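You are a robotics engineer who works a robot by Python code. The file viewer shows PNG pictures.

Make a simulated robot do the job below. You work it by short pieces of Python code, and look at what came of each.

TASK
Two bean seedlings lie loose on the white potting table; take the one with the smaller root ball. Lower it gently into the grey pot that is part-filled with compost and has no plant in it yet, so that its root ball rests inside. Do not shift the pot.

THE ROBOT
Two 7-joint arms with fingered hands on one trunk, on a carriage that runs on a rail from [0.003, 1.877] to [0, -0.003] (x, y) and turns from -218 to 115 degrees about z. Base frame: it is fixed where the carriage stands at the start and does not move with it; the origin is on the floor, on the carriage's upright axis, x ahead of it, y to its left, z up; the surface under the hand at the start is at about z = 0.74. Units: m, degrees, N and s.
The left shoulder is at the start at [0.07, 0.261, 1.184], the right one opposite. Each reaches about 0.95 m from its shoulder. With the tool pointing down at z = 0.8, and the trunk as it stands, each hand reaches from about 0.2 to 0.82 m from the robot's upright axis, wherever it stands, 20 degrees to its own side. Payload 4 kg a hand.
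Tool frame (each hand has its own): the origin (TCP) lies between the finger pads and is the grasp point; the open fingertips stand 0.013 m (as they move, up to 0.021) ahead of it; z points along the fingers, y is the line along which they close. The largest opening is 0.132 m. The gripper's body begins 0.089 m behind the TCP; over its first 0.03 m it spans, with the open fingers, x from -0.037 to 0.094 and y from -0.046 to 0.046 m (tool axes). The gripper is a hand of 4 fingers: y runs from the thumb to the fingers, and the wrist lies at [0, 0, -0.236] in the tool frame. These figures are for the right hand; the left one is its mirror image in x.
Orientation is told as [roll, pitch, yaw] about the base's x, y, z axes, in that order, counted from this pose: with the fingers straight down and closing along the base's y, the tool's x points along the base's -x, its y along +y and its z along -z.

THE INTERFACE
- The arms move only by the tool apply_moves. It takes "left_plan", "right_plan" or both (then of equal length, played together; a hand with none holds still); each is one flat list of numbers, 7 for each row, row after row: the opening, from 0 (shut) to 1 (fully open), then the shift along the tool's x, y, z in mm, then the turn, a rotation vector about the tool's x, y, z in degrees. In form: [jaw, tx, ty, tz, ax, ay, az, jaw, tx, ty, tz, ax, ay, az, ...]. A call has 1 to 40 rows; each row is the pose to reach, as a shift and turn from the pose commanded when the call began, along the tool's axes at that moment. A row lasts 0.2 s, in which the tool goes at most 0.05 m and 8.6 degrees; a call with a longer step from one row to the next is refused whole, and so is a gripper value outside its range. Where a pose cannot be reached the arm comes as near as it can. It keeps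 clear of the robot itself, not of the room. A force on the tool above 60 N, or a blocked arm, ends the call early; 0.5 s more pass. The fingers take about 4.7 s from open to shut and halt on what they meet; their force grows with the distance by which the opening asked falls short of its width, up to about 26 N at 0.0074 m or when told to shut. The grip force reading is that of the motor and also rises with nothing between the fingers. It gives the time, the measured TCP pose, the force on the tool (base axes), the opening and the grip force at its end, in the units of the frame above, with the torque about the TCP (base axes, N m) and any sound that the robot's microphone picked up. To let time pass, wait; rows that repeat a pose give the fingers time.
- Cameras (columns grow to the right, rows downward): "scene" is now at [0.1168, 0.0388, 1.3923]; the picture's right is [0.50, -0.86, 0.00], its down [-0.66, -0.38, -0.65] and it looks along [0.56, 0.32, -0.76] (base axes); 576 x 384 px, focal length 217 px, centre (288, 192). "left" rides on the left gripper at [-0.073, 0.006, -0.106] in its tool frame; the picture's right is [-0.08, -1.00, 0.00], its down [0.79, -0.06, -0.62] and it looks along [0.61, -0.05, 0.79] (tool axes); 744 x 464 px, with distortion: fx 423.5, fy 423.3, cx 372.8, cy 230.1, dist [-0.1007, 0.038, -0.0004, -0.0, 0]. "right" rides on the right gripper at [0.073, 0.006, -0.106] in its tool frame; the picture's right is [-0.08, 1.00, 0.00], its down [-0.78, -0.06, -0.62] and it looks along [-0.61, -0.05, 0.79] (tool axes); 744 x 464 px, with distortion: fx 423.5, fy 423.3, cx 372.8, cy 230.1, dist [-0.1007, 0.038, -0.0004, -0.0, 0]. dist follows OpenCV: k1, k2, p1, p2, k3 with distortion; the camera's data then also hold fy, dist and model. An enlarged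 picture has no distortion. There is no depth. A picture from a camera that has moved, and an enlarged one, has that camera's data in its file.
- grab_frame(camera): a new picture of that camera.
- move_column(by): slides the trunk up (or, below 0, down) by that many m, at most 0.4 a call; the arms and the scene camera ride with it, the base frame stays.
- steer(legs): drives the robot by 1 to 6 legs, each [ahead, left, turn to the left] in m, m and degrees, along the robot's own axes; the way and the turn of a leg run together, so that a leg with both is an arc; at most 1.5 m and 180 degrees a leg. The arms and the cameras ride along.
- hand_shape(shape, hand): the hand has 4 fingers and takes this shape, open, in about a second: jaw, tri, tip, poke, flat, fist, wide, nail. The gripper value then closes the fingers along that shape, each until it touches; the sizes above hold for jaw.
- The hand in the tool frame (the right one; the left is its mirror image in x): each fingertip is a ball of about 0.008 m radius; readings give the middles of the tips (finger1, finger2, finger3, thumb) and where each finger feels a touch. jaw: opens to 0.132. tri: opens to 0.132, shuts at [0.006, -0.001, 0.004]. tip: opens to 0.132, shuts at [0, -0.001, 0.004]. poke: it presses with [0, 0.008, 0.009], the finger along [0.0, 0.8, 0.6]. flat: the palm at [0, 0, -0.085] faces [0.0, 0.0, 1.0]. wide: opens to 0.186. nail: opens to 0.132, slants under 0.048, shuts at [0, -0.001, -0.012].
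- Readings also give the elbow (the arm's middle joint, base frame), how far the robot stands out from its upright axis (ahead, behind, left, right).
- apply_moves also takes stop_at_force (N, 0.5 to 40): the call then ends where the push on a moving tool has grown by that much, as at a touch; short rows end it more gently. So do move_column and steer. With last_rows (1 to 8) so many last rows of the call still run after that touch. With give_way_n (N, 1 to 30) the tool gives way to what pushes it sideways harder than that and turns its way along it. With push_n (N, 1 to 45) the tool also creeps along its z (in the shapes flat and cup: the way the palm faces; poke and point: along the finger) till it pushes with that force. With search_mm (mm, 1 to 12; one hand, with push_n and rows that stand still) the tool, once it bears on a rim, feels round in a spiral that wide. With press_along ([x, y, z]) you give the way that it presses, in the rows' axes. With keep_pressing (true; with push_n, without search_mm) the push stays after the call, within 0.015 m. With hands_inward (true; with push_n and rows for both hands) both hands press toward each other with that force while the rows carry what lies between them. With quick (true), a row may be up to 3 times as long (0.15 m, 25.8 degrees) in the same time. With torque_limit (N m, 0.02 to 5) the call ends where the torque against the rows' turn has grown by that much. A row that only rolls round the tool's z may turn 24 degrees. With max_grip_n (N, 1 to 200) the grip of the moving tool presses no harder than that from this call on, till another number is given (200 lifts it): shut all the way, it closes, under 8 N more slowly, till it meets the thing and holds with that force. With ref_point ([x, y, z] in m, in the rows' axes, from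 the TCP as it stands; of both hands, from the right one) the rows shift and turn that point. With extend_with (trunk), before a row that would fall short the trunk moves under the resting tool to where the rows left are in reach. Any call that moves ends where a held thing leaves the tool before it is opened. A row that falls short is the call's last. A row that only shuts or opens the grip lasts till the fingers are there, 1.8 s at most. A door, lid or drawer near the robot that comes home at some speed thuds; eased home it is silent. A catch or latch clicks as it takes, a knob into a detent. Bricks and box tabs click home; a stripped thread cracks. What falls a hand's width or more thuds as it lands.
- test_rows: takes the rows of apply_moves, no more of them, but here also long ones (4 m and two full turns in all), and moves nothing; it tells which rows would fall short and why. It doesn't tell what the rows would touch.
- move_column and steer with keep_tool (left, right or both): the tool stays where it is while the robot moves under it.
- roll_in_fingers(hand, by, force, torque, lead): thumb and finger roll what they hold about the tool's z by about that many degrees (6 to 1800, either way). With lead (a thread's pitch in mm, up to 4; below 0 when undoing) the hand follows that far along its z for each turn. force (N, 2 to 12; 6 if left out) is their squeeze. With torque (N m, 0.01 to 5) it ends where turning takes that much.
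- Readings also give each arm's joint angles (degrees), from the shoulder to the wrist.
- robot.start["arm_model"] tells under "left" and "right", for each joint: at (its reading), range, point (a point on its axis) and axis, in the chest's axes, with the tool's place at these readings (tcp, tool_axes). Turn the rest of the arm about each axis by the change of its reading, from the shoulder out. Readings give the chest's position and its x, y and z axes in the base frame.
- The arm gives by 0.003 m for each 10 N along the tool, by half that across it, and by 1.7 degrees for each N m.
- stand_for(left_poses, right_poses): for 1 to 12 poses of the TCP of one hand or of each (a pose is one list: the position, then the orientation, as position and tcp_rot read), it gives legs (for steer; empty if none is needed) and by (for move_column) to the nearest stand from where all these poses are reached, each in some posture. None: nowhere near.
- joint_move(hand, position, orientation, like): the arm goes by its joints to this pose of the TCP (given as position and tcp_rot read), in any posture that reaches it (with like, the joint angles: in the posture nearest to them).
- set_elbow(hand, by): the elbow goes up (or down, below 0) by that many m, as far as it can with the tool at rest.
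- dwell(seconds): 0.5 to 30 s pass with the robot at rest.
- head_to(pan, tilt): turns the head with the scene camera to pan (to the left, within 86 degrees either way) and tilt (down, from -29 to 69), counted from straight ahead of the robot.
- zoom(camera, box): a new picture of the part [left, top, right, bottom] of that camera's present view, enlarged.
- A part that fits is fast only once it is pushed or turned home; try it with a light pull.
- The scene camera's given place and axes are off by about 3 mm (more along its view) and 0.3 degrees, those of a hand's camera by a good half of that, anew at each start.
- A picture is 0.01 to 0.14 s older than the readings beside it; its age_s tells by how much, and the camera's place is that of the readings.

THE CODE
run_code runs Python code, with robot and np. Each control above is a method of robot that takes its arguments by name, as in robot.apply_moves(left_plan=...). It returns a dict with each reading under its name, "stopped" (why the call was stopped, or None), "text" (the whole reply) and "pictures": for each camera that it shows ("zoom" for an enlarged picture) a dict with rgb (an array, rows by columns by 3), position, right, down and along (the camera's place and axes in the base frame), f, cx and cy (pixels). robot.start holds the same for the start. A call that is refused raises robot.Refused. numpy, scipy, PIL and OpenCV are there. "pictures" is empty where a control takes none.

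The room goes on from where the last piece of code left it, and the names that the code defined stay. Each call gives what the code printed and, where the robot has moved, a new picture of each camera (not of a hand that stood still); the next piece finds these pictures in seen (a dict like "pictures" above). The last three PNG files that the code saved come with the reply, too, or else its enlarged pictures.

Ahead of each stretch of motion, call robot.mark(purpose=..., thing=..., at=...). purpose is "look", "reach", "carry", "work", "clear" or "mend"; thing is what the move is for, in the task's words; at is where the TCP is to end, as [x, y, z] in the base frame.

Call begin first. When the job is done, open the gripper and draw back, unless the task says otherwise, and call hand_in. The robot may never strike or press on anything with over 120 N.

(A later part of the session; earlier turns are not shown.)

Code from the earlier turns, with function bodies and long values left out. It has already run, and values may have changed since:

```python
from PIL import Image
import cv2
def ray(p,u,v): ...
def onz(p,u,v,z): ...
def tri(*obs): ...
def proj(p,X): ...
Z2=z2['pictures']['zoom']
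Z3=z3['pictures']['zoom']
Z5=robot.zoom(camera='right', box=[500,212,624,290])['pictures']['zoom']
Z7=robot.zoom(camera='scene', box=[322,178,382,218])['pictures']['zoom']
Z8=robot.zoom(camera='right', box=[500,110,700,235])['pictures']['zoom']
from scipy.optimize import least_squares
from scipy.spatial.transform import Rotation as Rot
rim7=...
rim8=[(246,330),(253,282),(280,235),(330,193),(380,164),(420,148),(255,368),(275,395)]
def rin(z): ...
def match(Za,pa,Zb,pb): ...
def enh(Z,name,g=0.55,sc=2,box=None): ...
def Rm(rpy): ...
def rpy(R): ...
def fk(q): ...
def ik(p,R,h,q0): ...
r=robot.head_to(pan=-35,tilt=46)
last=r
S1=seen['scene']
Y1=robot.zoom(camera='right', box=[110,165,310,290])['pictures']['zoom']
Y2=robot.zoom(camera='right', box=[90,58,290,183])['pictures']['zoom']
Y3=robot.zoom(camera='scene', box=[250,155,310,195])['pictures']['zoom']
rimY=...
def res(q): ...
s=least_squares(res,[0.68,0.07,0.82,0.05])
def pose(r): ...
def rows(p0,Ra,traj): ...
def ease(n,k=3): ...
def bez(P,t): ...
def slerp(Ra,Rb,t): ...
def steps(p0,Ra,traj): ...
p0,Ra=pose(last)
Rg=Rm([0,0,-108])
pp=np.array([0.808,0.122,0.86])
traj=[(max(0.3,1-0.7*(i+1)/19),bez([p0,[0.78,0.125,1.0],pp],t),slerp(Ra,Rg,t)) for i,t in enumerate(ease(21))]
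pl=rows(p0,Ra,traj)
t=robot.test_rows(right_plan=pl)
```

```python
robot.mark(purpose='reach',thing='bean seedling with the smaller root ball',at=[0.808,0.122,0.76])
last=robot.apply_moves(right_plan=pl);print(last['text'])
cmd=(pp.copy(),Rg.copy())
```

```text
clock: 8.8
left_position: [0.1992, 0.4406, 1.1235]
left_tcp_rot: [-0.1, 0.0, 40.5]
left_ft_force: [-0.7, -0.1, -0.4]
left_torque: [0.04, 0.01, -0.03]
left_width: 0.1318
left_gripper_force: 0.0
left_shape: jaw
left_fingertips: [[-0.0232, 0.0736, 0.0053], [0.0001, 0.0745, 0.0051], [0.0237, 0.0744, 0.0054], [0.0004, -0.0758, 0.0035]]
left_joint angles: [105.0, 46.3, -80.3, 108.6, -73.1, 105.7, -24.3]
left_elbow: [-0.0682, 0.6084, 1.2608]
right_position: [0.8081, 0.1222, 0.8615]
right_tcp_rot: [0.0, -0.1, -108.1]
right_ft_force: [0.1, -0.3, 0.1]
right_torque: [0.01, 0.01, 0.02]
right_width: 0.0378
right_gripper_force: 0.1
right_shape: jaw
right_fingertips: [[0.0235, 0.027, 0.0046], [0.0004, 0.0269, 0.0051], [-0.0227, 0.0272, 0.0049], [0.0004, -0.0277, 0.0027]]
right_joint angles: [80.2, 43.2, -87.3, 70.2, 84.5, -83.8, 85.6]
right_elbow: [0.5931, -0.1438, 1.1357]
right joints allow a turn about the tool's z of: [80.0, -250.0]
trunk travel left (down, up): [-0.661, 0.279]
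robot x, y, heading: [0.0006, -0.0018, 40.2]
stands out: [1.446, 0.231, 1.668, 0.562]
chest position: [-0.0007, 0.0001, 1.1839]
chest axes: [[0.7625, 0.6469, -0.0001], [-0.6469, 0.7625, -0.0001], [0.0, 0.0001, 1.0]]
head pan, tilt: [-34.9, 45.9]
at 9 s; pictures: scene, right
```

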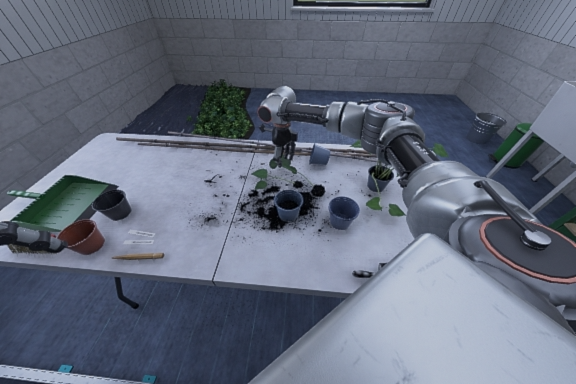

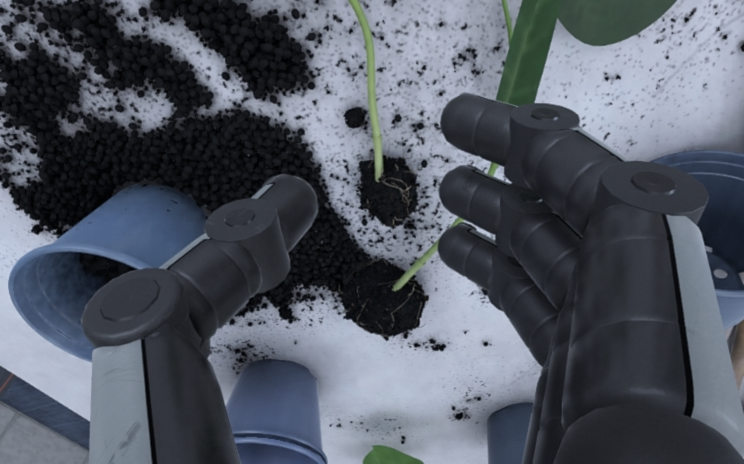

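```python
R2=seen['right'];S2=seen['scene']
X1=robot.zoom(camera='right', box=[200,0,572,232])['pictures']['zoom']
X2=robot.zoom(camera='scene', box=[240,135,336,199])['pictures']['zoom']
def green(Z):
    a=Z['rgb'].astype(float);return a[...,1]-a[...,2]
g=green(X1);stemX=[]
for v in range(4,356,12):
    row=g[v,280:400];w=np.clip(row-12,0,None)>0
    if w.sum(): stemX.append((280+np.nonzero(w)[0].mean(),v));print(v,round(stemX[-1][0],1),w.sum(),end=' | ')
print()
g=green(Y3);stemY=[]
for u in range(226,428,8):
    c=int(np.interp(u,[218,260,300,340,380,428],[216,217,226,240,253,269]));w=g[c-9:c+10,u]>8
    stemY.append((u,c-9+np.nonzero(w)[0].mean()))
g=green(Y1);stemY1=[]
for u in range(266,396,8):
    c=int(np.interp(u,[264,290,320,350,380,402],[203,226,251,271,286,293]));w=g[c-14:c+15,u]>12
    stemY1.append((u,c-14+np.nonzero(w)[0].mean()))
A=[];B=[]
for (b,Q,(u,v)),(b1,Q1,_) in zip(match(X1,stemX,Y3,stemY),match(X1,stemX,Y1,stemY1)):
    i=np.argmin(abs(b));j=np.argmin(abs(b1));A.append(tri((X1,u,v),(Y3,*Q[i])));B.append(tri((X1,u,v),(Y1,*Q1[j])));print(v,A[-1],B[-1])
```

```text
4 304.0 21 | 16 310.5 18 | 28 316.0 17 | 40 321.0 17 | 52 326.0 17 | 64 330.5 16 | 76 334.0 17 | 88 336.0 15 | 100 338.0 15 | 112 339.5 16 | 124 340.0 15 | 136 341.0 15 | 148 341.0 15 | 160 341.0 15 | 172 341.5 14 | 184 342.0 15 | 196 343.0 15 | 208 343.5 16 | 220 345.0 15 | 232 346.0 15 | 244 348.0 15 | 256 349.0 15 | 268 351.0 15 | 280 352.5 20 | 292 353.5 16 | 304 354.5 14 | 316 355.5 16 | 328 356.0 17 | 340 356.5 16 | 352 354.5 12 | 
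4 (array([0.8161, 0.1653, 0.7602]), [0.0, 0.0]) (array([0.8158, 0.1649, 0.7571]), [0.0, 0.0])
16 (array([0.8164, 0.1625, 0.7601]), [0.0, 0.0]) (array([0.8161, 0.1621, 0.7569]), [0.0, 0.0])
28 (array([0.8166, 0.1598, 0.7599]), [0.0, 0.0]) (array([0.8163, 0.1593, 0.7568]), [0.0, 0.0])
40 (array([0.8167, 0.157 , 0.7597]), [0.0, 0.0]) (array([0.8164, 0.1566, 0.7567]), [0.0, 0.0])
52 (array([0.8167, 0.1542, 0.7595]), [0.0, 0.0]) (array([0.8164, 0.1538, 0.7567]), [0.0001, 0.0001])
64 (array([0.8167, 0.1515, 0.7595]), [0.0, 0.0]) (array([0.8164, 0.1508, 0.7566]), [0.0001, 0.0001])
76 (array([0.8164, 0.1487, 0.7593]), [0.0, 0.0]) (array([0.8161, 0.1481, 0.7565]), [0.0, 0.0])
88 (array([0.8158, 0.1459, 0.7591]), [0.0001, 0.0001]) (array([0.8155, 0.1455, 0.7566]), [0.0, 0.0])
100 (array([0.8151, 0.1434, 0.7591]), [0.0001, 0.0001]) (array([0.8149, 0.1427, 0.7566]), [0.0, 0.0])
112 (array([0.8144, 0.1406, 0.7586]), [0.0, 0.0]) (array([0.8142, 0.14  , 0.7565]), [0.0, 0.0])
124 (array([0.8135, 0.1378, 0.7587]), [0.0001, 0.0001]) (array([0.8132, 0.1373, 0.7566]), [0.0, 0.0])
136 (array([0.8125, 0.1352, 0.7588]), [0.0001, 0.0001]) (array([0.8123, 0.1345, 0.7563]), [0.0, 0.0])
148 (array([0.8114, 0.1324, 0.7586]), [0.0, 0.0]) (array([0.8112, 0.1319, 0.7566]), [0.0, 0.0])
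160 (array([0.8103, 0.1296, 0.7585]), [0.0001, 0.0001]) (array([0.81  , 0.1291, 0.7566]), [0.0, 0.0])
172 (array([0.8092, 0.1267, 0.7583]), [0.0, 0.0]) (array([0.809 , 0.1262, 0.7565]), [0.0, 0.0])
184 (array([0.8082, 0.1239, 0.7584]), [0.0, 0.0]) (array([0.8079, 0.1231, 0.7563]), [0.0001, 0.0001])
196 (array([0.8072, 0.1209, 0.7586]), [0.0, 0.0]) (array([0.8069, 0.12  , 0.756 ]), [0.0, 0.0])
208 (array([0.8061, 0.118 , 0.7585]), [0.0001, 0.0001]) (array([0.8057, 0.117 , 0.756 ]), [0.0, 0.0])
220 (array([0.8052, 0.1148, 0.7585]), [0.0, 0.0]) (array([0.8048, 0.1143, 0.7564]), [0.0003, 0.0003])
232 (array([0.8041, 0.1115, 0.7582]), [0.0, 0.0]) (array([0.8038, 0.1132, 0.7583]), [0.0016, 0.0016])
244 (array([0.8033, 0.1079, 0.7578]), [0.0001, 0.0001]) (array([0.8029, 0.112 , 0.7601]), [0.003, 0.003])
256 (array([0.8022, 0.1045, 0.7576]), [0.0, 0.0]) (array([0.8019, 0.1109, 0.7622]), [0.0043, 0.0043])
268 (array([0.8013, 0.1008, 0.7571]), [0.0, 0.0]) (array([0.801 , 0.1097, 0.7641]), [0.0057, 0.0057])
280 (array([0.8003, 0.0974, 0.7572]), [0.0001, 0.0001]) (array([0.8   , 0.1087, 0.7661]), [0.007, 0.007])
292 (array([0.7992, 0.0938, 0.757 ]), [0.0, 0.0]) (array([0.7989, 0.1076, 0.7683]), [0.0083, 0.0083])
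304 (array([0.798 , 0.09  , 0.7567]), [0.0, 0.0]) (array([0.7979, 0.1066, 0.7705]), [0.0096, 0.0096])
316 (array([0.7967, 0.0863, 0.7564]), [0.0001, 0.0001]) (array([0.7968, 0.1057, 0.7727]), [0.0108, 0.0108])
328 (array([0.7954, 0.0825, 0.7563]), [0.0001, 0.0001]) (array([0.7956, 0.1048, 0.7751]), [0.012, 0.012])
340 (array([0.7939, 0.0784, 0.7559]), [0.0, 0.0]) (array([0.7944, 0.1039, 0.7774]), [0.0132, 0.0132])
352 (array([0.792 , 0.0764, 0.7575]), [0.0006, 0.0006]) (array([0.7928, 0.1032, 0.7801]), [0.0142, 0.0142])
at 9 s; pictures: 025_zoom.png, 026_zoom.png
```

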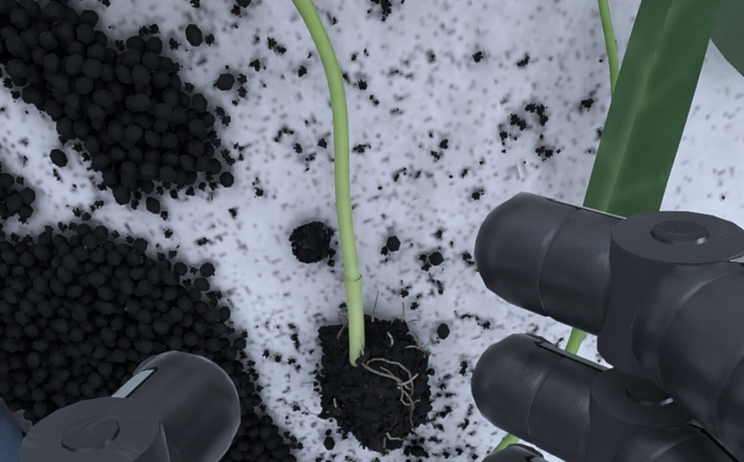

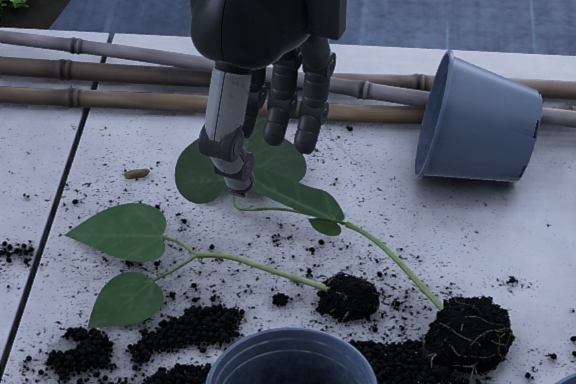

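```python
p0,Ra=pose(last)
X3=robot.zoom(camera='scene', box=[265,145,325,185])['pictures']['zoom']
def overlay(Z,r,name,sc=2,extra=[]):
    p0,Ra=pose(r)
    im=cv2.resize(np.ascontiguousarray((255*(Z['rgb']/255.)**0.7).astype(np.uint8)),None,fx=sc,fy=sc,interpolation=cv2.INTER_CUBIC)
    for f in r['right_fingertips']:
        X=p0+Ra@np.array(f);uv=proj(Z,X);rad=0.008*Z['f']/((X-Z['position'])@Z['along'])
        cv2.circle(im,tuple(int(round(x*sc)) for x in uv),int(rad*sc),(255,0,0),1)
    for X in extra:
        cv2.circle(im,tuple(int(round(x*sc)) for x in proj(Z,X)),2,(255,255,0),-1)
    Image.fromarray(im).save(name)
overlay(X3,last,'a.png');overlay(R2,last,'b.png')
for b,Q,(u,v) in match(X1,[(625,205),(645,110),(668,10)],X2,[(343,218),(320,200),(295,187),(270,175),(250,166)]):
    i=np.argmin(abs(b));X,e=tri((X1,u,v),(X2,*Q[i]));print(X,e,(Ra.T@(X-[0.8072,0.121,0.761])).round(3))
print('crumbs',tri((X1,311,243),(Y3,353,286)),tri((X1,311,243),(Y1,274,144)),tri((X1,442,331),(Z5,306,408)),tri((X1,435,259),(Z5,358,315)))
print('bigbase',tri((R2,396,289),(Z3,277,222)),tri((R2,396,289),(Y2,10,352)))
```

```text
[0.8707 0.1012 0.7807] [0.0, 0.0] [ 0.001  0.067 -0.02 ]
[0.8771 0.1233 0.7872] [0.0, 0.0] [ 0.024  0.066 -0.026]
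[0.8835 0.1414 0.7907] [0.0, 0.0] [ 0.043  0.066 -0.03 ]
crumbs (array([0.7911, 0.1085, 0.7451]), [0.0013, 0.0013]) (array([0.7906, 0.1061, 0.741 ]), [0.0005, 0.0005]) (array([0.8234, 0.0726, 0.7673]), [0.0064, 0.0064]) (array([0.8225, 0.0886, 0.7435]), [0.0006, 0.0006])
bigbase (array([ 0.7735, -0.0041,  0.7695]), [0.0007, 0.0007]) (array([ 0.7702, -0.0097,  0.7613]), [0.0014, 0.0014])
at 9 s; pictures: a.png, b.png
```

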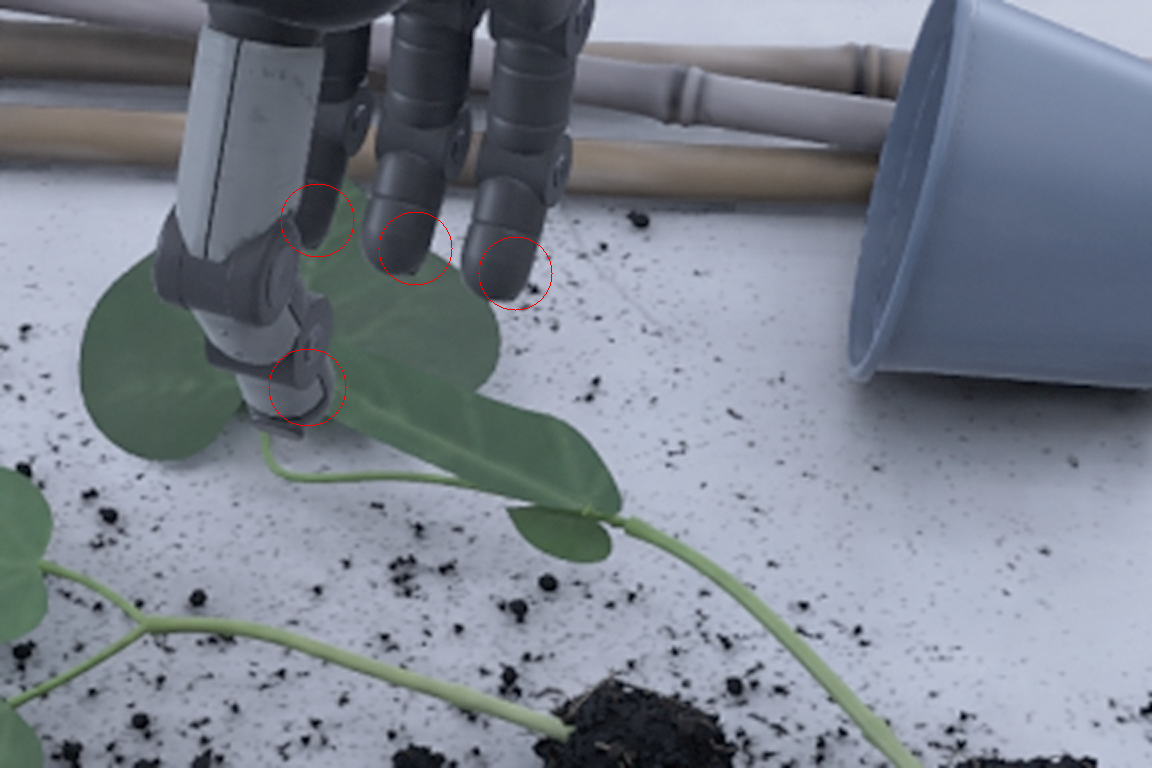

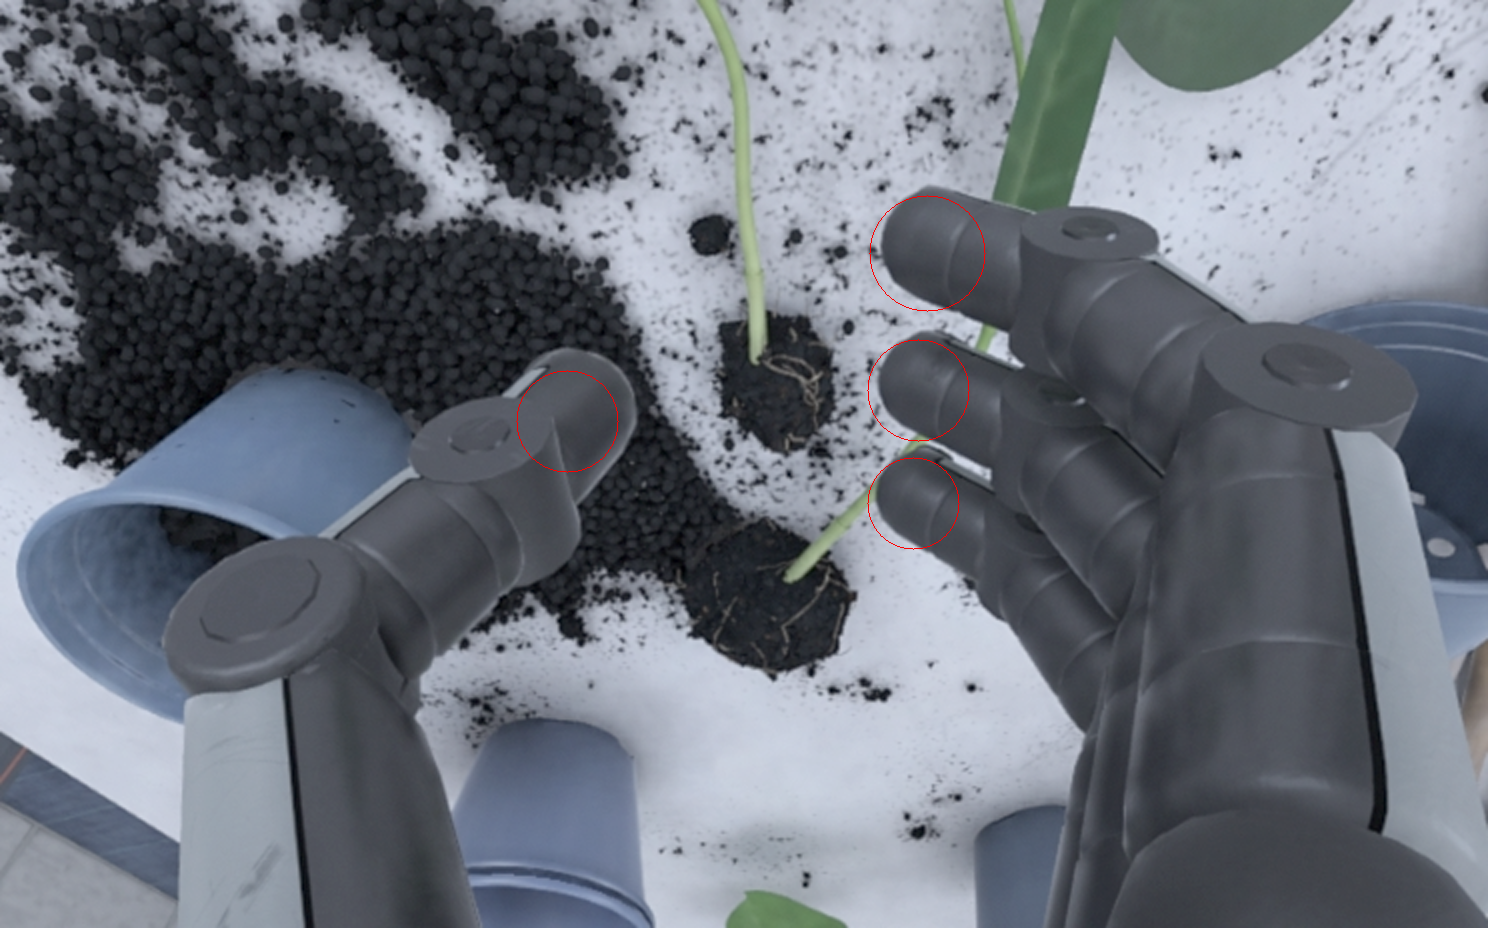

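```python
p0,Ra=pose(last)
Rg=Rm([0,0,-108.5])@Rot.from_rotvec([-7,0,0],degrees=True).as_matrix()
print(Rg.round(2))
assert Rg[0,2]>0
stem=np.array([0.8069,0.120,0.7560])
pg=stem-Rg@np.array([0,-0.001,0.0035])
traj=[(0.18,p0+(pg-p0)*t,slerp(Ra,Rg,min(1,t*1.3))) for t in ease(8)]
robot.mark(purpose='reach',thing='bean seedling with the smaller root ball',at=[float(x) for x in pg])
last=robot.apply_moves(right_plan=rows(p0,Ra,traj))
def show(r): print('\n'.join(l for l in r['text'].split('\n') if not l.startswith(('left','chest','stands','trunk','head','robot'))),'\nstopped',r['stopped'])
show(last);print(pg)
```

```text
[[ 0.32  0.94  0.12]
 [ 0.95 -0.31 -0.04]
 [ 0.    0.12 -0.99]]
clock: 10.7
right_position: [0.8072, 0.121, 0.7588]
right_tcp_rot: [7.2, 0.2, -108.5]
right_ft_force: [0.0, -0.8, 0.3]
right_torque: [0.03, 0.01, 0.0]
right_width: 0.0233
right_gripper_force: 0.1
right_shape: jaw
right_fingertips: [[0.0233, 0.02, 0.0052], [0.0009, 0.0205, 0.0046], [-0.0226, 0.0203, 0.0054], [-0.0005, -0.0214, 0.0046]]
right_joint angles: [72.3, 41.1, -92.7, 69.8, 74.7, -71.9, 91.3]
right_elbow: [0.5819, -0.1379, 1.0913]
right joints allow a turn about the tool's z of: [80.0, -260.0] 
stopped None
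[0.80743675 0.1198204  0.75959578]
at 11 s; pictures: scene, right
```

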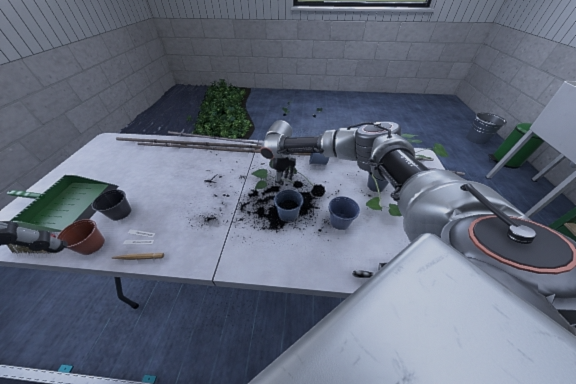

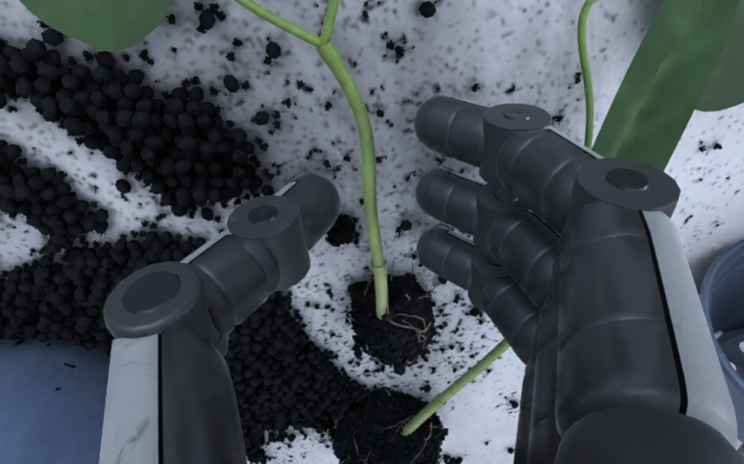

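```python
R3=seen['right'];p0,Ra=pose(last)
W1=robot.zoom(camera='right', box=[200,120,572,352])['pictures']['zoom']
W2=robot.zoom(camera='scene', box=[255,158,315,198])['pictures']['zoom']
for n,a,b in [('joint',(X1,352.5,278),(R3,379.5,264)),('base',(X1,354,364),(R3,379,318)),('crumb',(X1,393,243),(R3,406,225))]:
    X,e=tri(a,b);print(n,X,e,(Ra.T@(X-p0)).round(4))
X,e=tri((R3,324,43),(Y1,402,293));print('node',X,e,(Ra.T@(X-p0)).round(4))
X,e=tri((R3,379,318),(Z5,345,262));print('base',X,e,(Ra.T@(X-p0)).round(4))
for b,Q,(u,v) in match(R3,[(364,125),(368,160),(369,190),(371,215)],Y1,stemY1):
    i=np.argmin(abs(b));X,e=tri((R3,u,v),(Y1,*Q[i]));print(X,e,(Ra.T@(X-p0)).round(4))
```

```text
joint [0.8003 0.0989 0.7593] [0.0006, 0.0006] [-0.0231  0.0005 -0.0005]
base [0.7896 0.0723 0.758 ] [0.0009, 0.0009] [-0.0518 -0.0013  0.0005]
crumb [0.8125 0.0972 0.7429] [0.0007, 0.0007] [-0.0209  0.0105  0.0173]
node [0.8141 0.1699 0.7577] [0.0009, 0.0009] [ 0.0486 -0.0091  0.0001]
base [0.7889 0.0737 0.759 ] [0.0002, 0.0002] [-0.0507 -0.0023 -0.0007]
[0.8146 0.1457 0.7577] [0.0, 0.0] [ 0.0258 -0.001   0.0011]
[0.8114 0.1356 0.7577] [0.0, 0.0] [ 0.0152 -0.0008  0.0011]
[0.8077 0.1262 0.7578] [0.0, 0.0] [ 0.0051 -0.0013  0.0009]
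[0.8046 0.1173 0.7573] [0.0, 0.0] [-0.0043 -0.0015  0.0013]
at 11 s; pictures: 030_zoom.png, 031_zoom.png
```

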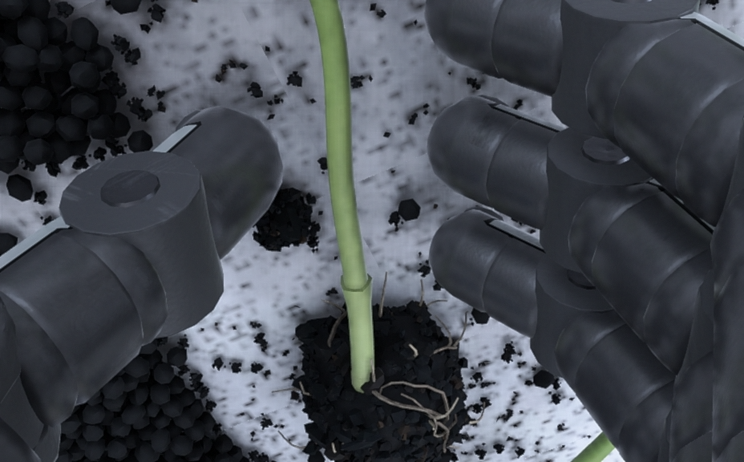

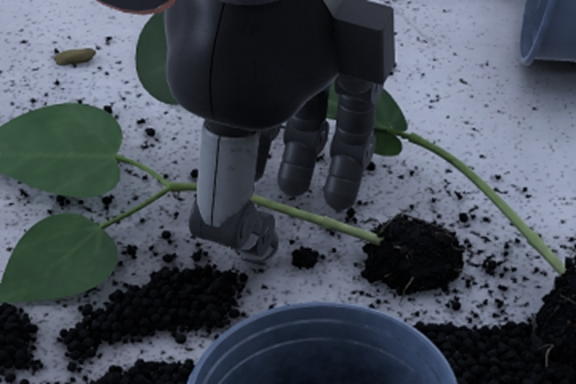

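```python
J=0.009
last=robot.apply_moves(right_plan=[0.13,0,0,-1.5,0,0,0, 0.08,0,0,-1.5,0,0,0, J,0,0,-1.5,0,0,0, J,0,0,-1.5,0,0,0],max_grip_n=6)
show(last)
W3=robot.zoom(camera='right', box=[200,90,572,322])['pictures']['zoom']
W4=robot.zoom(camera='scene', box=[255,158,315,198])['pictures']['zoom']
```

```text
clock: 13.8
right_position: [0.8059, 0.1193, 0.7597]
right_tcp_rot: [7.2, 0.2, -108.5]
right_ft_force: [0.1, -0.2, -0.7]
right_mean force: [0.11, 0.11, 0.12]
right_torque: [0.01, -0.01, 0.02]
right_width: 0.0
right_gripper_force: 6.4
right_shape: jaw
right_fingertips: [[0.0231, 0.0032, 0.0038], [0.0, 0.0071, 0.0057], [-0.0225, 0.0043, 0.004], [0.0009, -0.006, 0.0011]]
right_joint angles: [72.4, 41.2, -92.6, 70.0, 74.6, -72.0, 91.4]
right_elbow: [0.5832, -0.1398, 1.0892]
right joints allow a turn about the tool's z of: [80.0, -260.0] 
stopped None
at 14 s; pictures: scene, right, 033_zoom.png, 034_zoom.png
```

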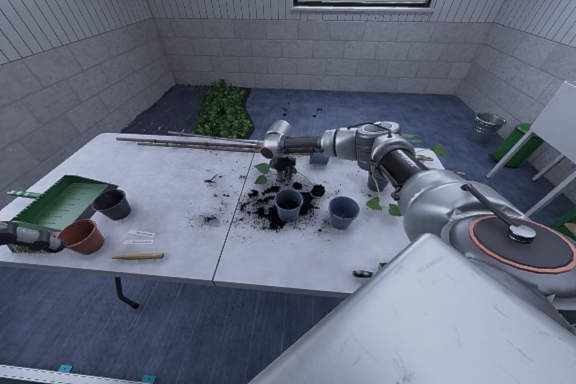

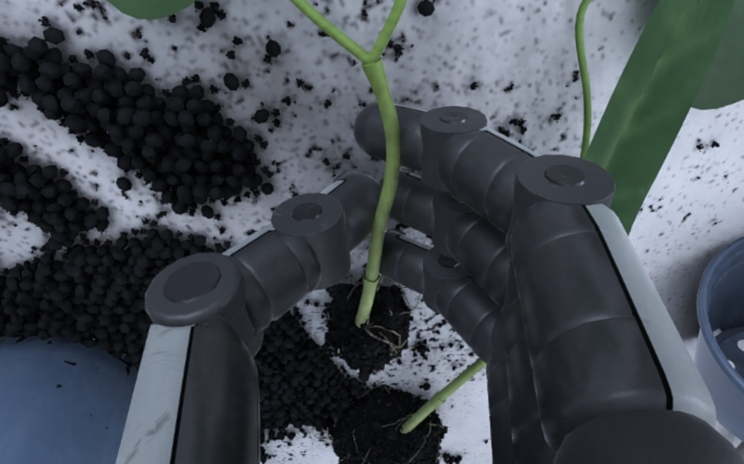

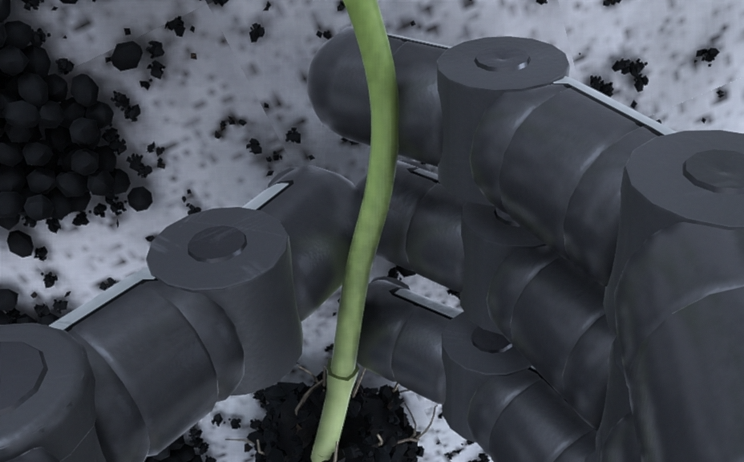

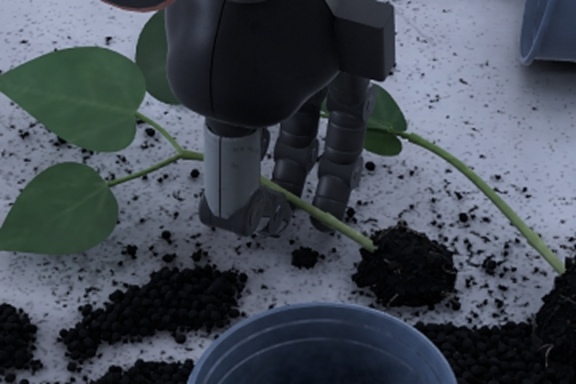

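```python
print(last.keys())
R4=seen['right'];p0,Ra=pose(last)
def corr(Z,du=-8/2081,dv=-5/2081):
    Z=dict(Z);Z['cx']=Z['cx']+du*Z['f'];Z['cy']=Z['cy']+dv*Z['f'];return Z
W4c=corr(W4)
for n,a,b in [('node',(R4,372,60),(W4c,183,154)),('joint',(R4,371,280),(W4c,328,218)),('base',(R4,361,324),(W4c,373,247))]:
    X,e=tri(a,b);print(n,X,e,(Ra.T@(X-p0)).round(4))
for b,Q,(u,v) in match(R4,[(392,125),(393,160),(388,195),(381,220),(376,250)],W4c,[(183,154),(205,158),(262,181),(295,201),(328,218),(373,247)]):
    i=np.argmin(abs(b));X,e=tri((R4,u,v),(W4c,*Q[i]));print(X,e,(Ra.T@(X-p0)).round(4))
print('before')
W2c=corr(W2)
for n,a,b in [('node',(R3,324,43),(W2c,168,186)),('joint',(R3,379.5,264),(W2c,323,221)),('base',(R3,379,318),(W2c,380,240))]:
    X,e=tri(a,b);print(n,X,e,(Ra.T@(X-p0)).round(4))
W5=robot.zoom(camera='right', box=[290,130,470,290])['pictures']['zoom']
overlay(W5,last,'a.png');overlay(W4c,last,'b.png')
```

```text
dict_keys(['stopped', 'text', 'clock', 'left_position', 'left_tcp_rot', 'left_ft_force', 'left_mean force', 'left_torque', 'left_width', 'left_gripper_force', 'left_shape', 'left_fingertips', 'left_joint angles', 'left_elbow', 'right_position', 'right_tcp_rot', 'right_ft_force', 'right_mean force', 'right_torque', 'right_width', 'right_gripper_force', 'right_shape', 'right_fingertips', 'right_joint angles', 'right_elbow', "right joints allow a turn about the tool's z of", 'trunk travel left (down, up)', 'robot x, y, heading', 'stands out', 'chest position', 'chest axes', 'head pan, tilt', 'pictures'])
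node [0.8235 0.1641 0.7706] [0.0008, 0.0008] [ 0.0481  0.0038 -0.0103]
joint [0.7954 0.0957 0.763 ] [0.0004, 0.0004] [-0.0257 -0.002  -0.0037]
base [0.7821 0.0742 0.7602] [0.0008, 0.0008] [-0.0503 -0.0081 -0.0017]
[0.8221 0.1447 0.7653] [0.0, 0.0] [ 0.0292  0.0079 -0.0045]
[0.8186 0.1345 0.764 ] [0.0, 0.0] [ 0.0185  0.0077 -0.0033]
[0.8132 0.1244 0.7637] [0.0, 0.0] [ 0.0072  0.0058 -0.0033]
[0.808  0.1171 0.7636] [0.0, 0.0] [-0.0014  0.0032 -0.0035]
[0.8019 0.1056 0.762 ] [0.0, 0.0] [-0.0143  0.0008 -0.0023]
before
node [0.8141 0.1702 0.7589] [0.0009, 0.0009] [ 0.0509 -0.0084 -0.0001]
joint [0.799  0.0982 0.7578] [0.0006, 0.0006] [-0.0222 -0.0001  0.0018]
base [0.7886 0.0722 0.7578] [0.0001, 0.0001] [-0.0502 -0.0017  0.0015]
at 14 s; pictures: a.png, b.png
```

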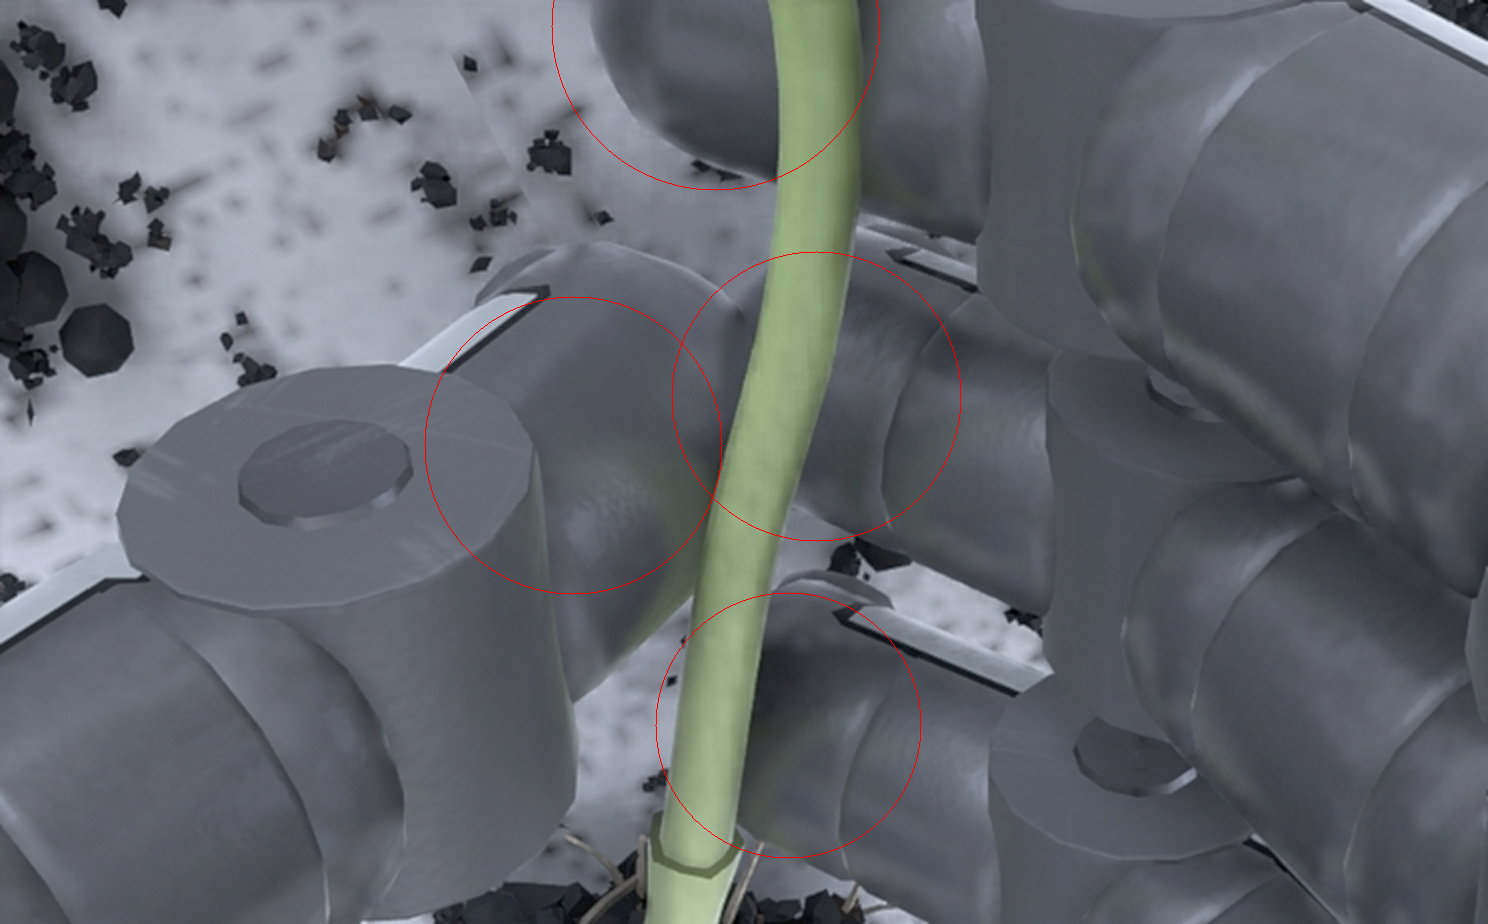

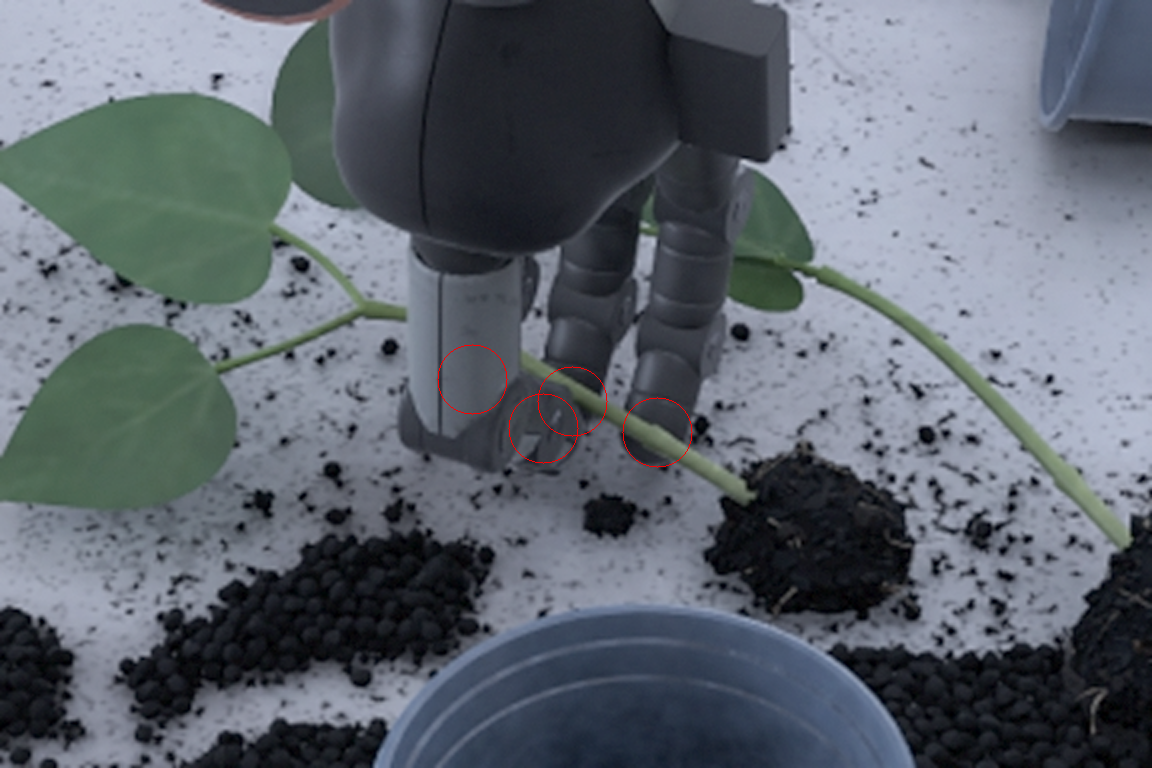

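```python
robot.mark(purpose='mend',thing='bean seedling with the smaller root ball',at=[0.808,0.119,0.763])
last=robot.apply_moves(right_plan=[0.06,0,0,0,0,0,0, 0.12,0,0,0,0,0,0, 0.18,0,0,0,0,0,0])
show(last)
V1=robot.zoom(camera='right', box=[200,30,572,350])['pictures']['zoom']
V2=robot.zoom(camera='scene', box=[255,158,315,198])['pictures']['zoom']
```

```text
clock: 15.7
right_position: [0.8059, 0.1193, 0.7597]
right_tcp_rot: [7.2, 0.2, -108.5]
right_ft_force: [-0.1, -0.1, -0.9]
right_mean force: [0.12, -0.01, 0.09]
right_torque: [-0.01, -0.01, 0.01]
right_width: 0.0241
right_gripper_force: 0.1
right_shape: jaw
right_fingertips: [[0.0235, 0.0183, 0.0046], [0.0003, 0.0193, 0.005], [-0.0226, 0.0191, 0.0048], [-0.0001, -0.0214, 0.0024]]
right_joint angles: [72.4, 41.2, -92.6, 70.0, 74.6, -72.0, 91.4]
right_elbow: [0.5832, -0.1398, 1.0892]
right joints allow a turn about the tool's z of: [80.0, -260.0] 
stopped None
at 16 s; pictures: scene, right, 038_zoom.png, 039_zoom.png
```

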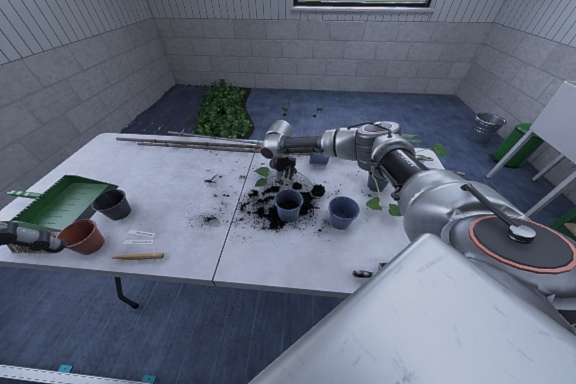

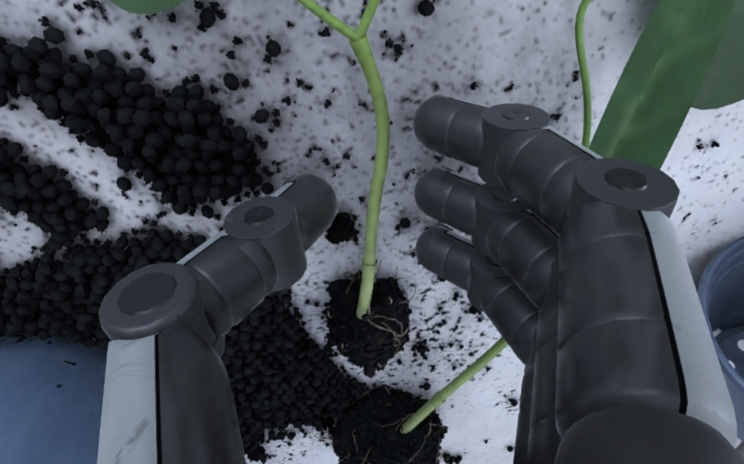

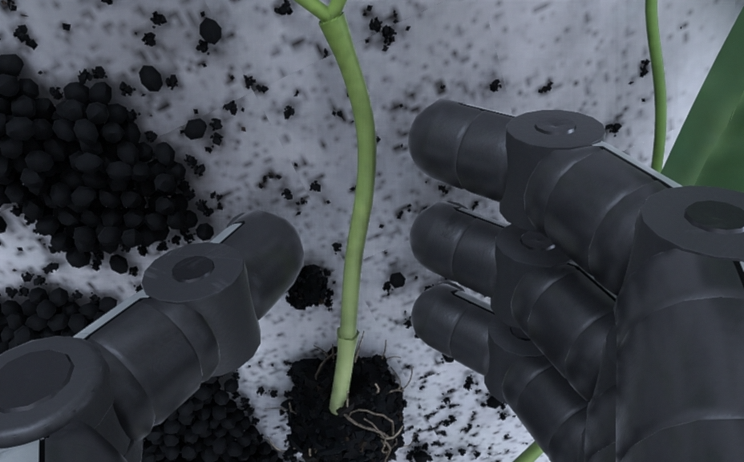

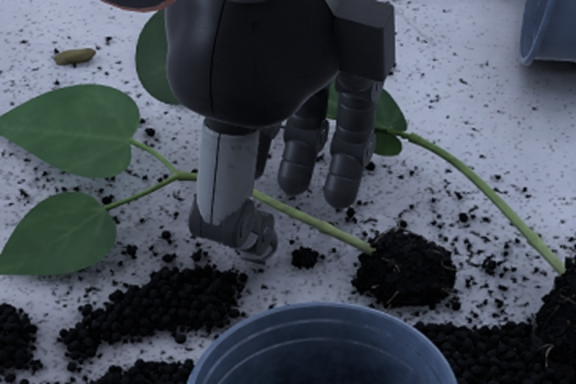

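```python
R5=seen['right'];p0,Ra=pose(last);V2c=corr(V2)
def T(X): return (Ra.T@(np.array(X)-p0)).round(4)
for n,a,b in [('node',(R5,358,37),(V2c,178,176)),('joint',(R5,370,265),(V2c,318,225)),('base',(R5,361,316),(V2c,370,251)),
              ('mid tip',(V1,443,236),(V2c,294,179)),('f3 tip',(V1,441,315),(V2c,339,192)),('thumb',(V1,268,246),(V2c,260,240))]:
    X,e=tri(a,b);print(n,X,e,T(X))
print(last['right_fingertips'])
g=green(V1);sA=[]
for v in range(30,400,20):
    w=g[v,300:400]>14;sA.append((300+np.nonzero(w)[0].mean(),v))
g=green(V2);sB=[(178,176),(196,176)]
for u in range(258,368,6):
    c=int(np.interp(u,[256,318,370],[194,225,251]));w=g[c-9:c+10,u]>8;sB.append((u,c-9+np.nonzero(w)[0].mean()))
SP=[]
for b,Q,(u,v) in match(V1,sA,V2c,sB):
    i=np.argmin(abs(b));X,e=tri((V1,u,v),(V2c,*Q[i]));SP.append(T(X));print(v,Q[i].round(0),X,T(X))
enh(V2,'a.png',sc=5,box=(190,130,400,290))
overlay(V1,last,'b.png')
```

```text
node [0.8226 0.1667 0.7577] [0.0008, 0.0008] [0.0502 0.0005 0.0023]
joint [0.7962 0.0994 0.7586] [0.0015, 0.0015] [-0.022  -0.003   0.0007]
base [0.7827 0.0754 0.7572] [0.0011, 0.0011] [-0.049  -0.0083  0.0013]
mid tip [0.8268 0.1141 0.7567] [0.0004, 0.0004] [0.0017 0.0209 0.0057]
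f3 tip [0.8194 0.0928 0.7572] [0.0005, 0.0005] [-0.0209  0.0207  0.0051]
thumb [0.7899 0.1261 0.7514] [0.0, 0.0] [ 0.0013 -0.0182  0.0061]
[[0.0235, 0.0183, 0.0046], [0.0003, 0.0193, 0.005], [-0.0226, 0.0191, 0.0048], [-0.0001, -0.0214, 0.0024]]
30 [187. 176.] [0.8226 0.1634 0.7576] [0.0471 0.0015 0.0025]
50 [194. 176.] [0.8225 0.16   0.758 ] [0.0439 0.0026 0.0022]
70 [203. 178.] [0.8223 0.1561 0.7573] [0.0401 0.0035 0.003 ]
90 [209. 180.] [0.8217 0.1527 0.7572] [0.0367 0.004  0.0032]
110 [221. 184.] [0.8214 0.1475 0.7553] [0.0316 0.0051 0.0052]
130 [227. 186.] [0.8202 0.1441 0.7557] [0.028  0.0051 0.0048]
150 [240. 189.] [0.8191 0.1388 0.7543] [0.0227 0.0056 0.0062]
170 [246. 191.] [0.8174 0.1355 0.7552] [0.019  0.0051 0.0053]
190 [252. 193.] [0.8152 0.1323 0.7564] [0.0153 0.0042 0.0039]
210 [260. 196.] [0.813  0.1284 0.757 ] [0.0109 0.0035 0.0032]
230 [269. 200.] [0.8106 0.1242 0.7572] [0.0061 0.0026 0.0029]
250 [278. 205.] [0.8078 0.1198 0.7571] [0.0011 0.0013 0.0028]
270 [288. 210.] [0.8051 0.1149 0.7568] [-0.0044  0.0003  0.0029]
290 [300. 215.] [0.8027 0.1095 0.7565] [-0.0103 -0.0003  0.0031]
310 [311. 221.] [0.7998 0.104  0.7562] [-0.0165 -0.0014  0.0033]
330 [323. 226.] [0.7969 0.0983 0.7562] [-0.0228 -0.0023  0.0032]
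350 [338. 233.] [0.7938 0.0912 0.7552] [-0.0305 -0.0031  0.004 ]
370 [352. 239.] [0.7904 0.0849 0.7551] [-0.0376 -0.0043  0.004 ]
390 [366. 246.] [0.7866 0.0782 0.755 ] [-0.0451 -0.0058  0.0038]
at 16 s; pictures: a.png, b.png
```

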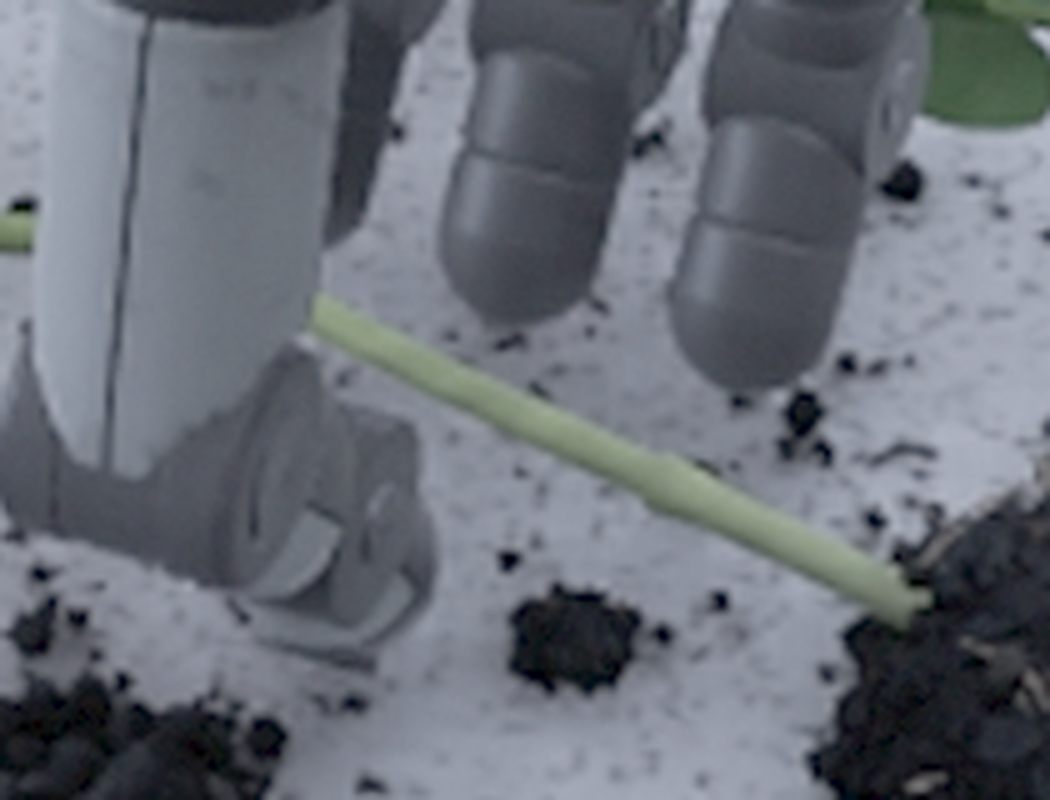

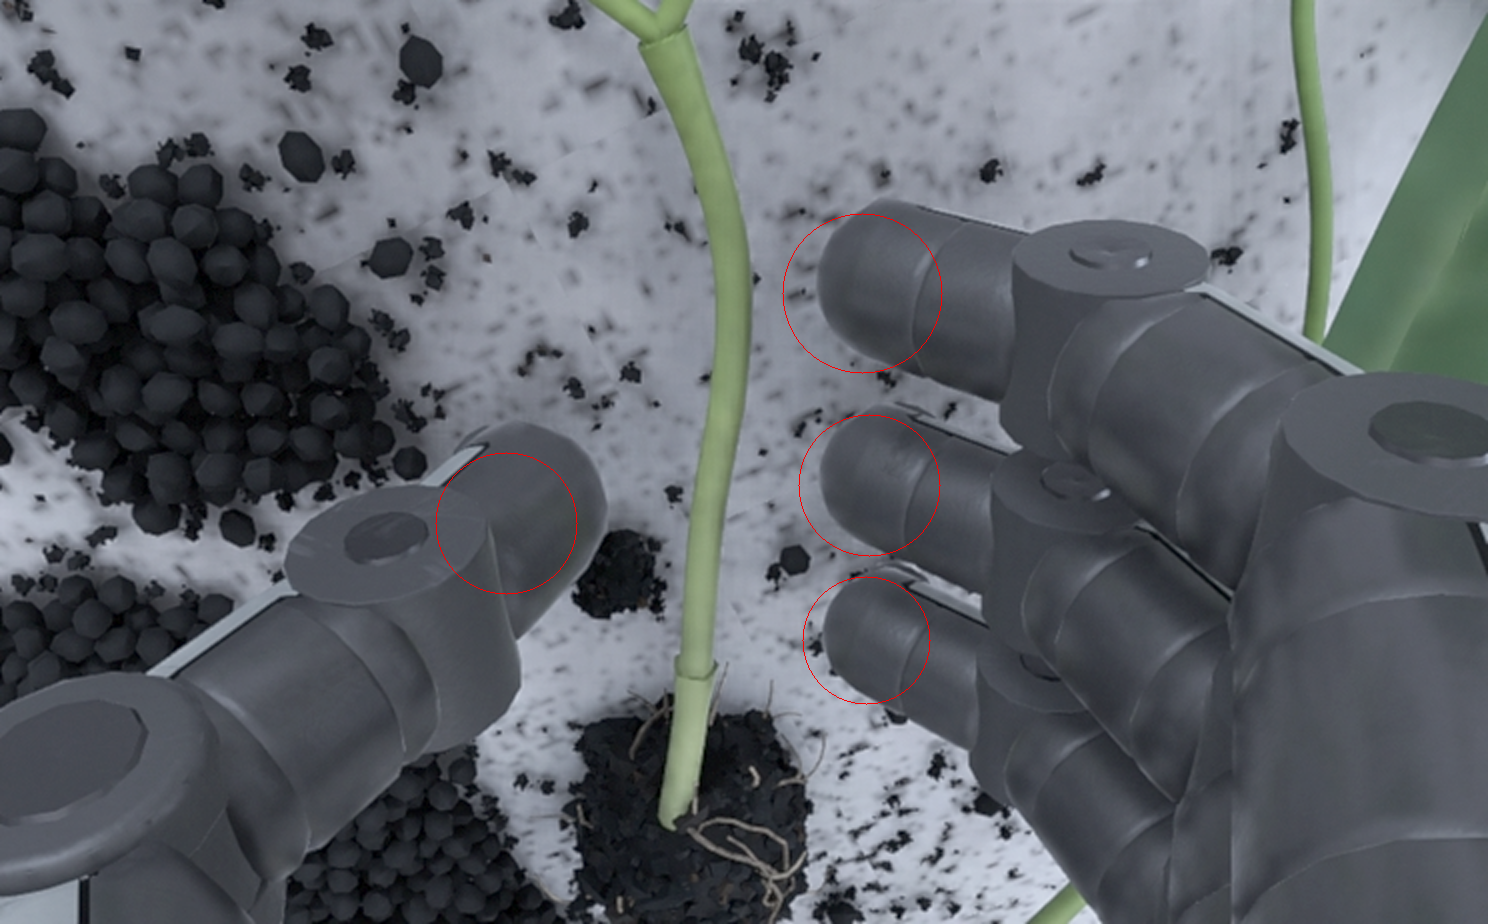

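```python
last=robot.apply_moves(right_plan=[0.15,0,0,-1.7,0,0,4.7, 0.115,0,0,-3.3,0,0,9.4])
show(last)
V3=robot.zoom(camera='right', box=[200,30,572,350])['pictures']['zoom']
V4=robot.zoom(camera='scene', box=[255,158,315,198])['pictures']['zoom']
```

```text
clock: 16.8
right_position: [0.8064, 0.1208, 0.7619]
right_tcp_rot: [6.9, 1.3, -117.9]
right_ft_force: [-0.1, 0.8, -0.2]
right_torque: [0.0, 0.04, -0.02]
right_width: 0.0214
right_gripper_force: 4.6
right_shape: jaw
right_fingertips: [[0.0221, 0.0168, 0.0036], [0.0004, 0.0166, 0.0042], [-0.0229, 0.0171, 0.0037], [0.0002, -0.0191, 0.0029]]
right_joint angles: [72.0, 41.3, -91.3, 70.1, 74.1, -72.9, 100.7]
right_elbow: [0.5848, -0.1392, 1.088]
right joints allow a turn about the tool's z of: [70.0, -270.0] 
stopped None
at 17 s; pictures: scene, right, 042_zoom.png, 043_zoom.png
```

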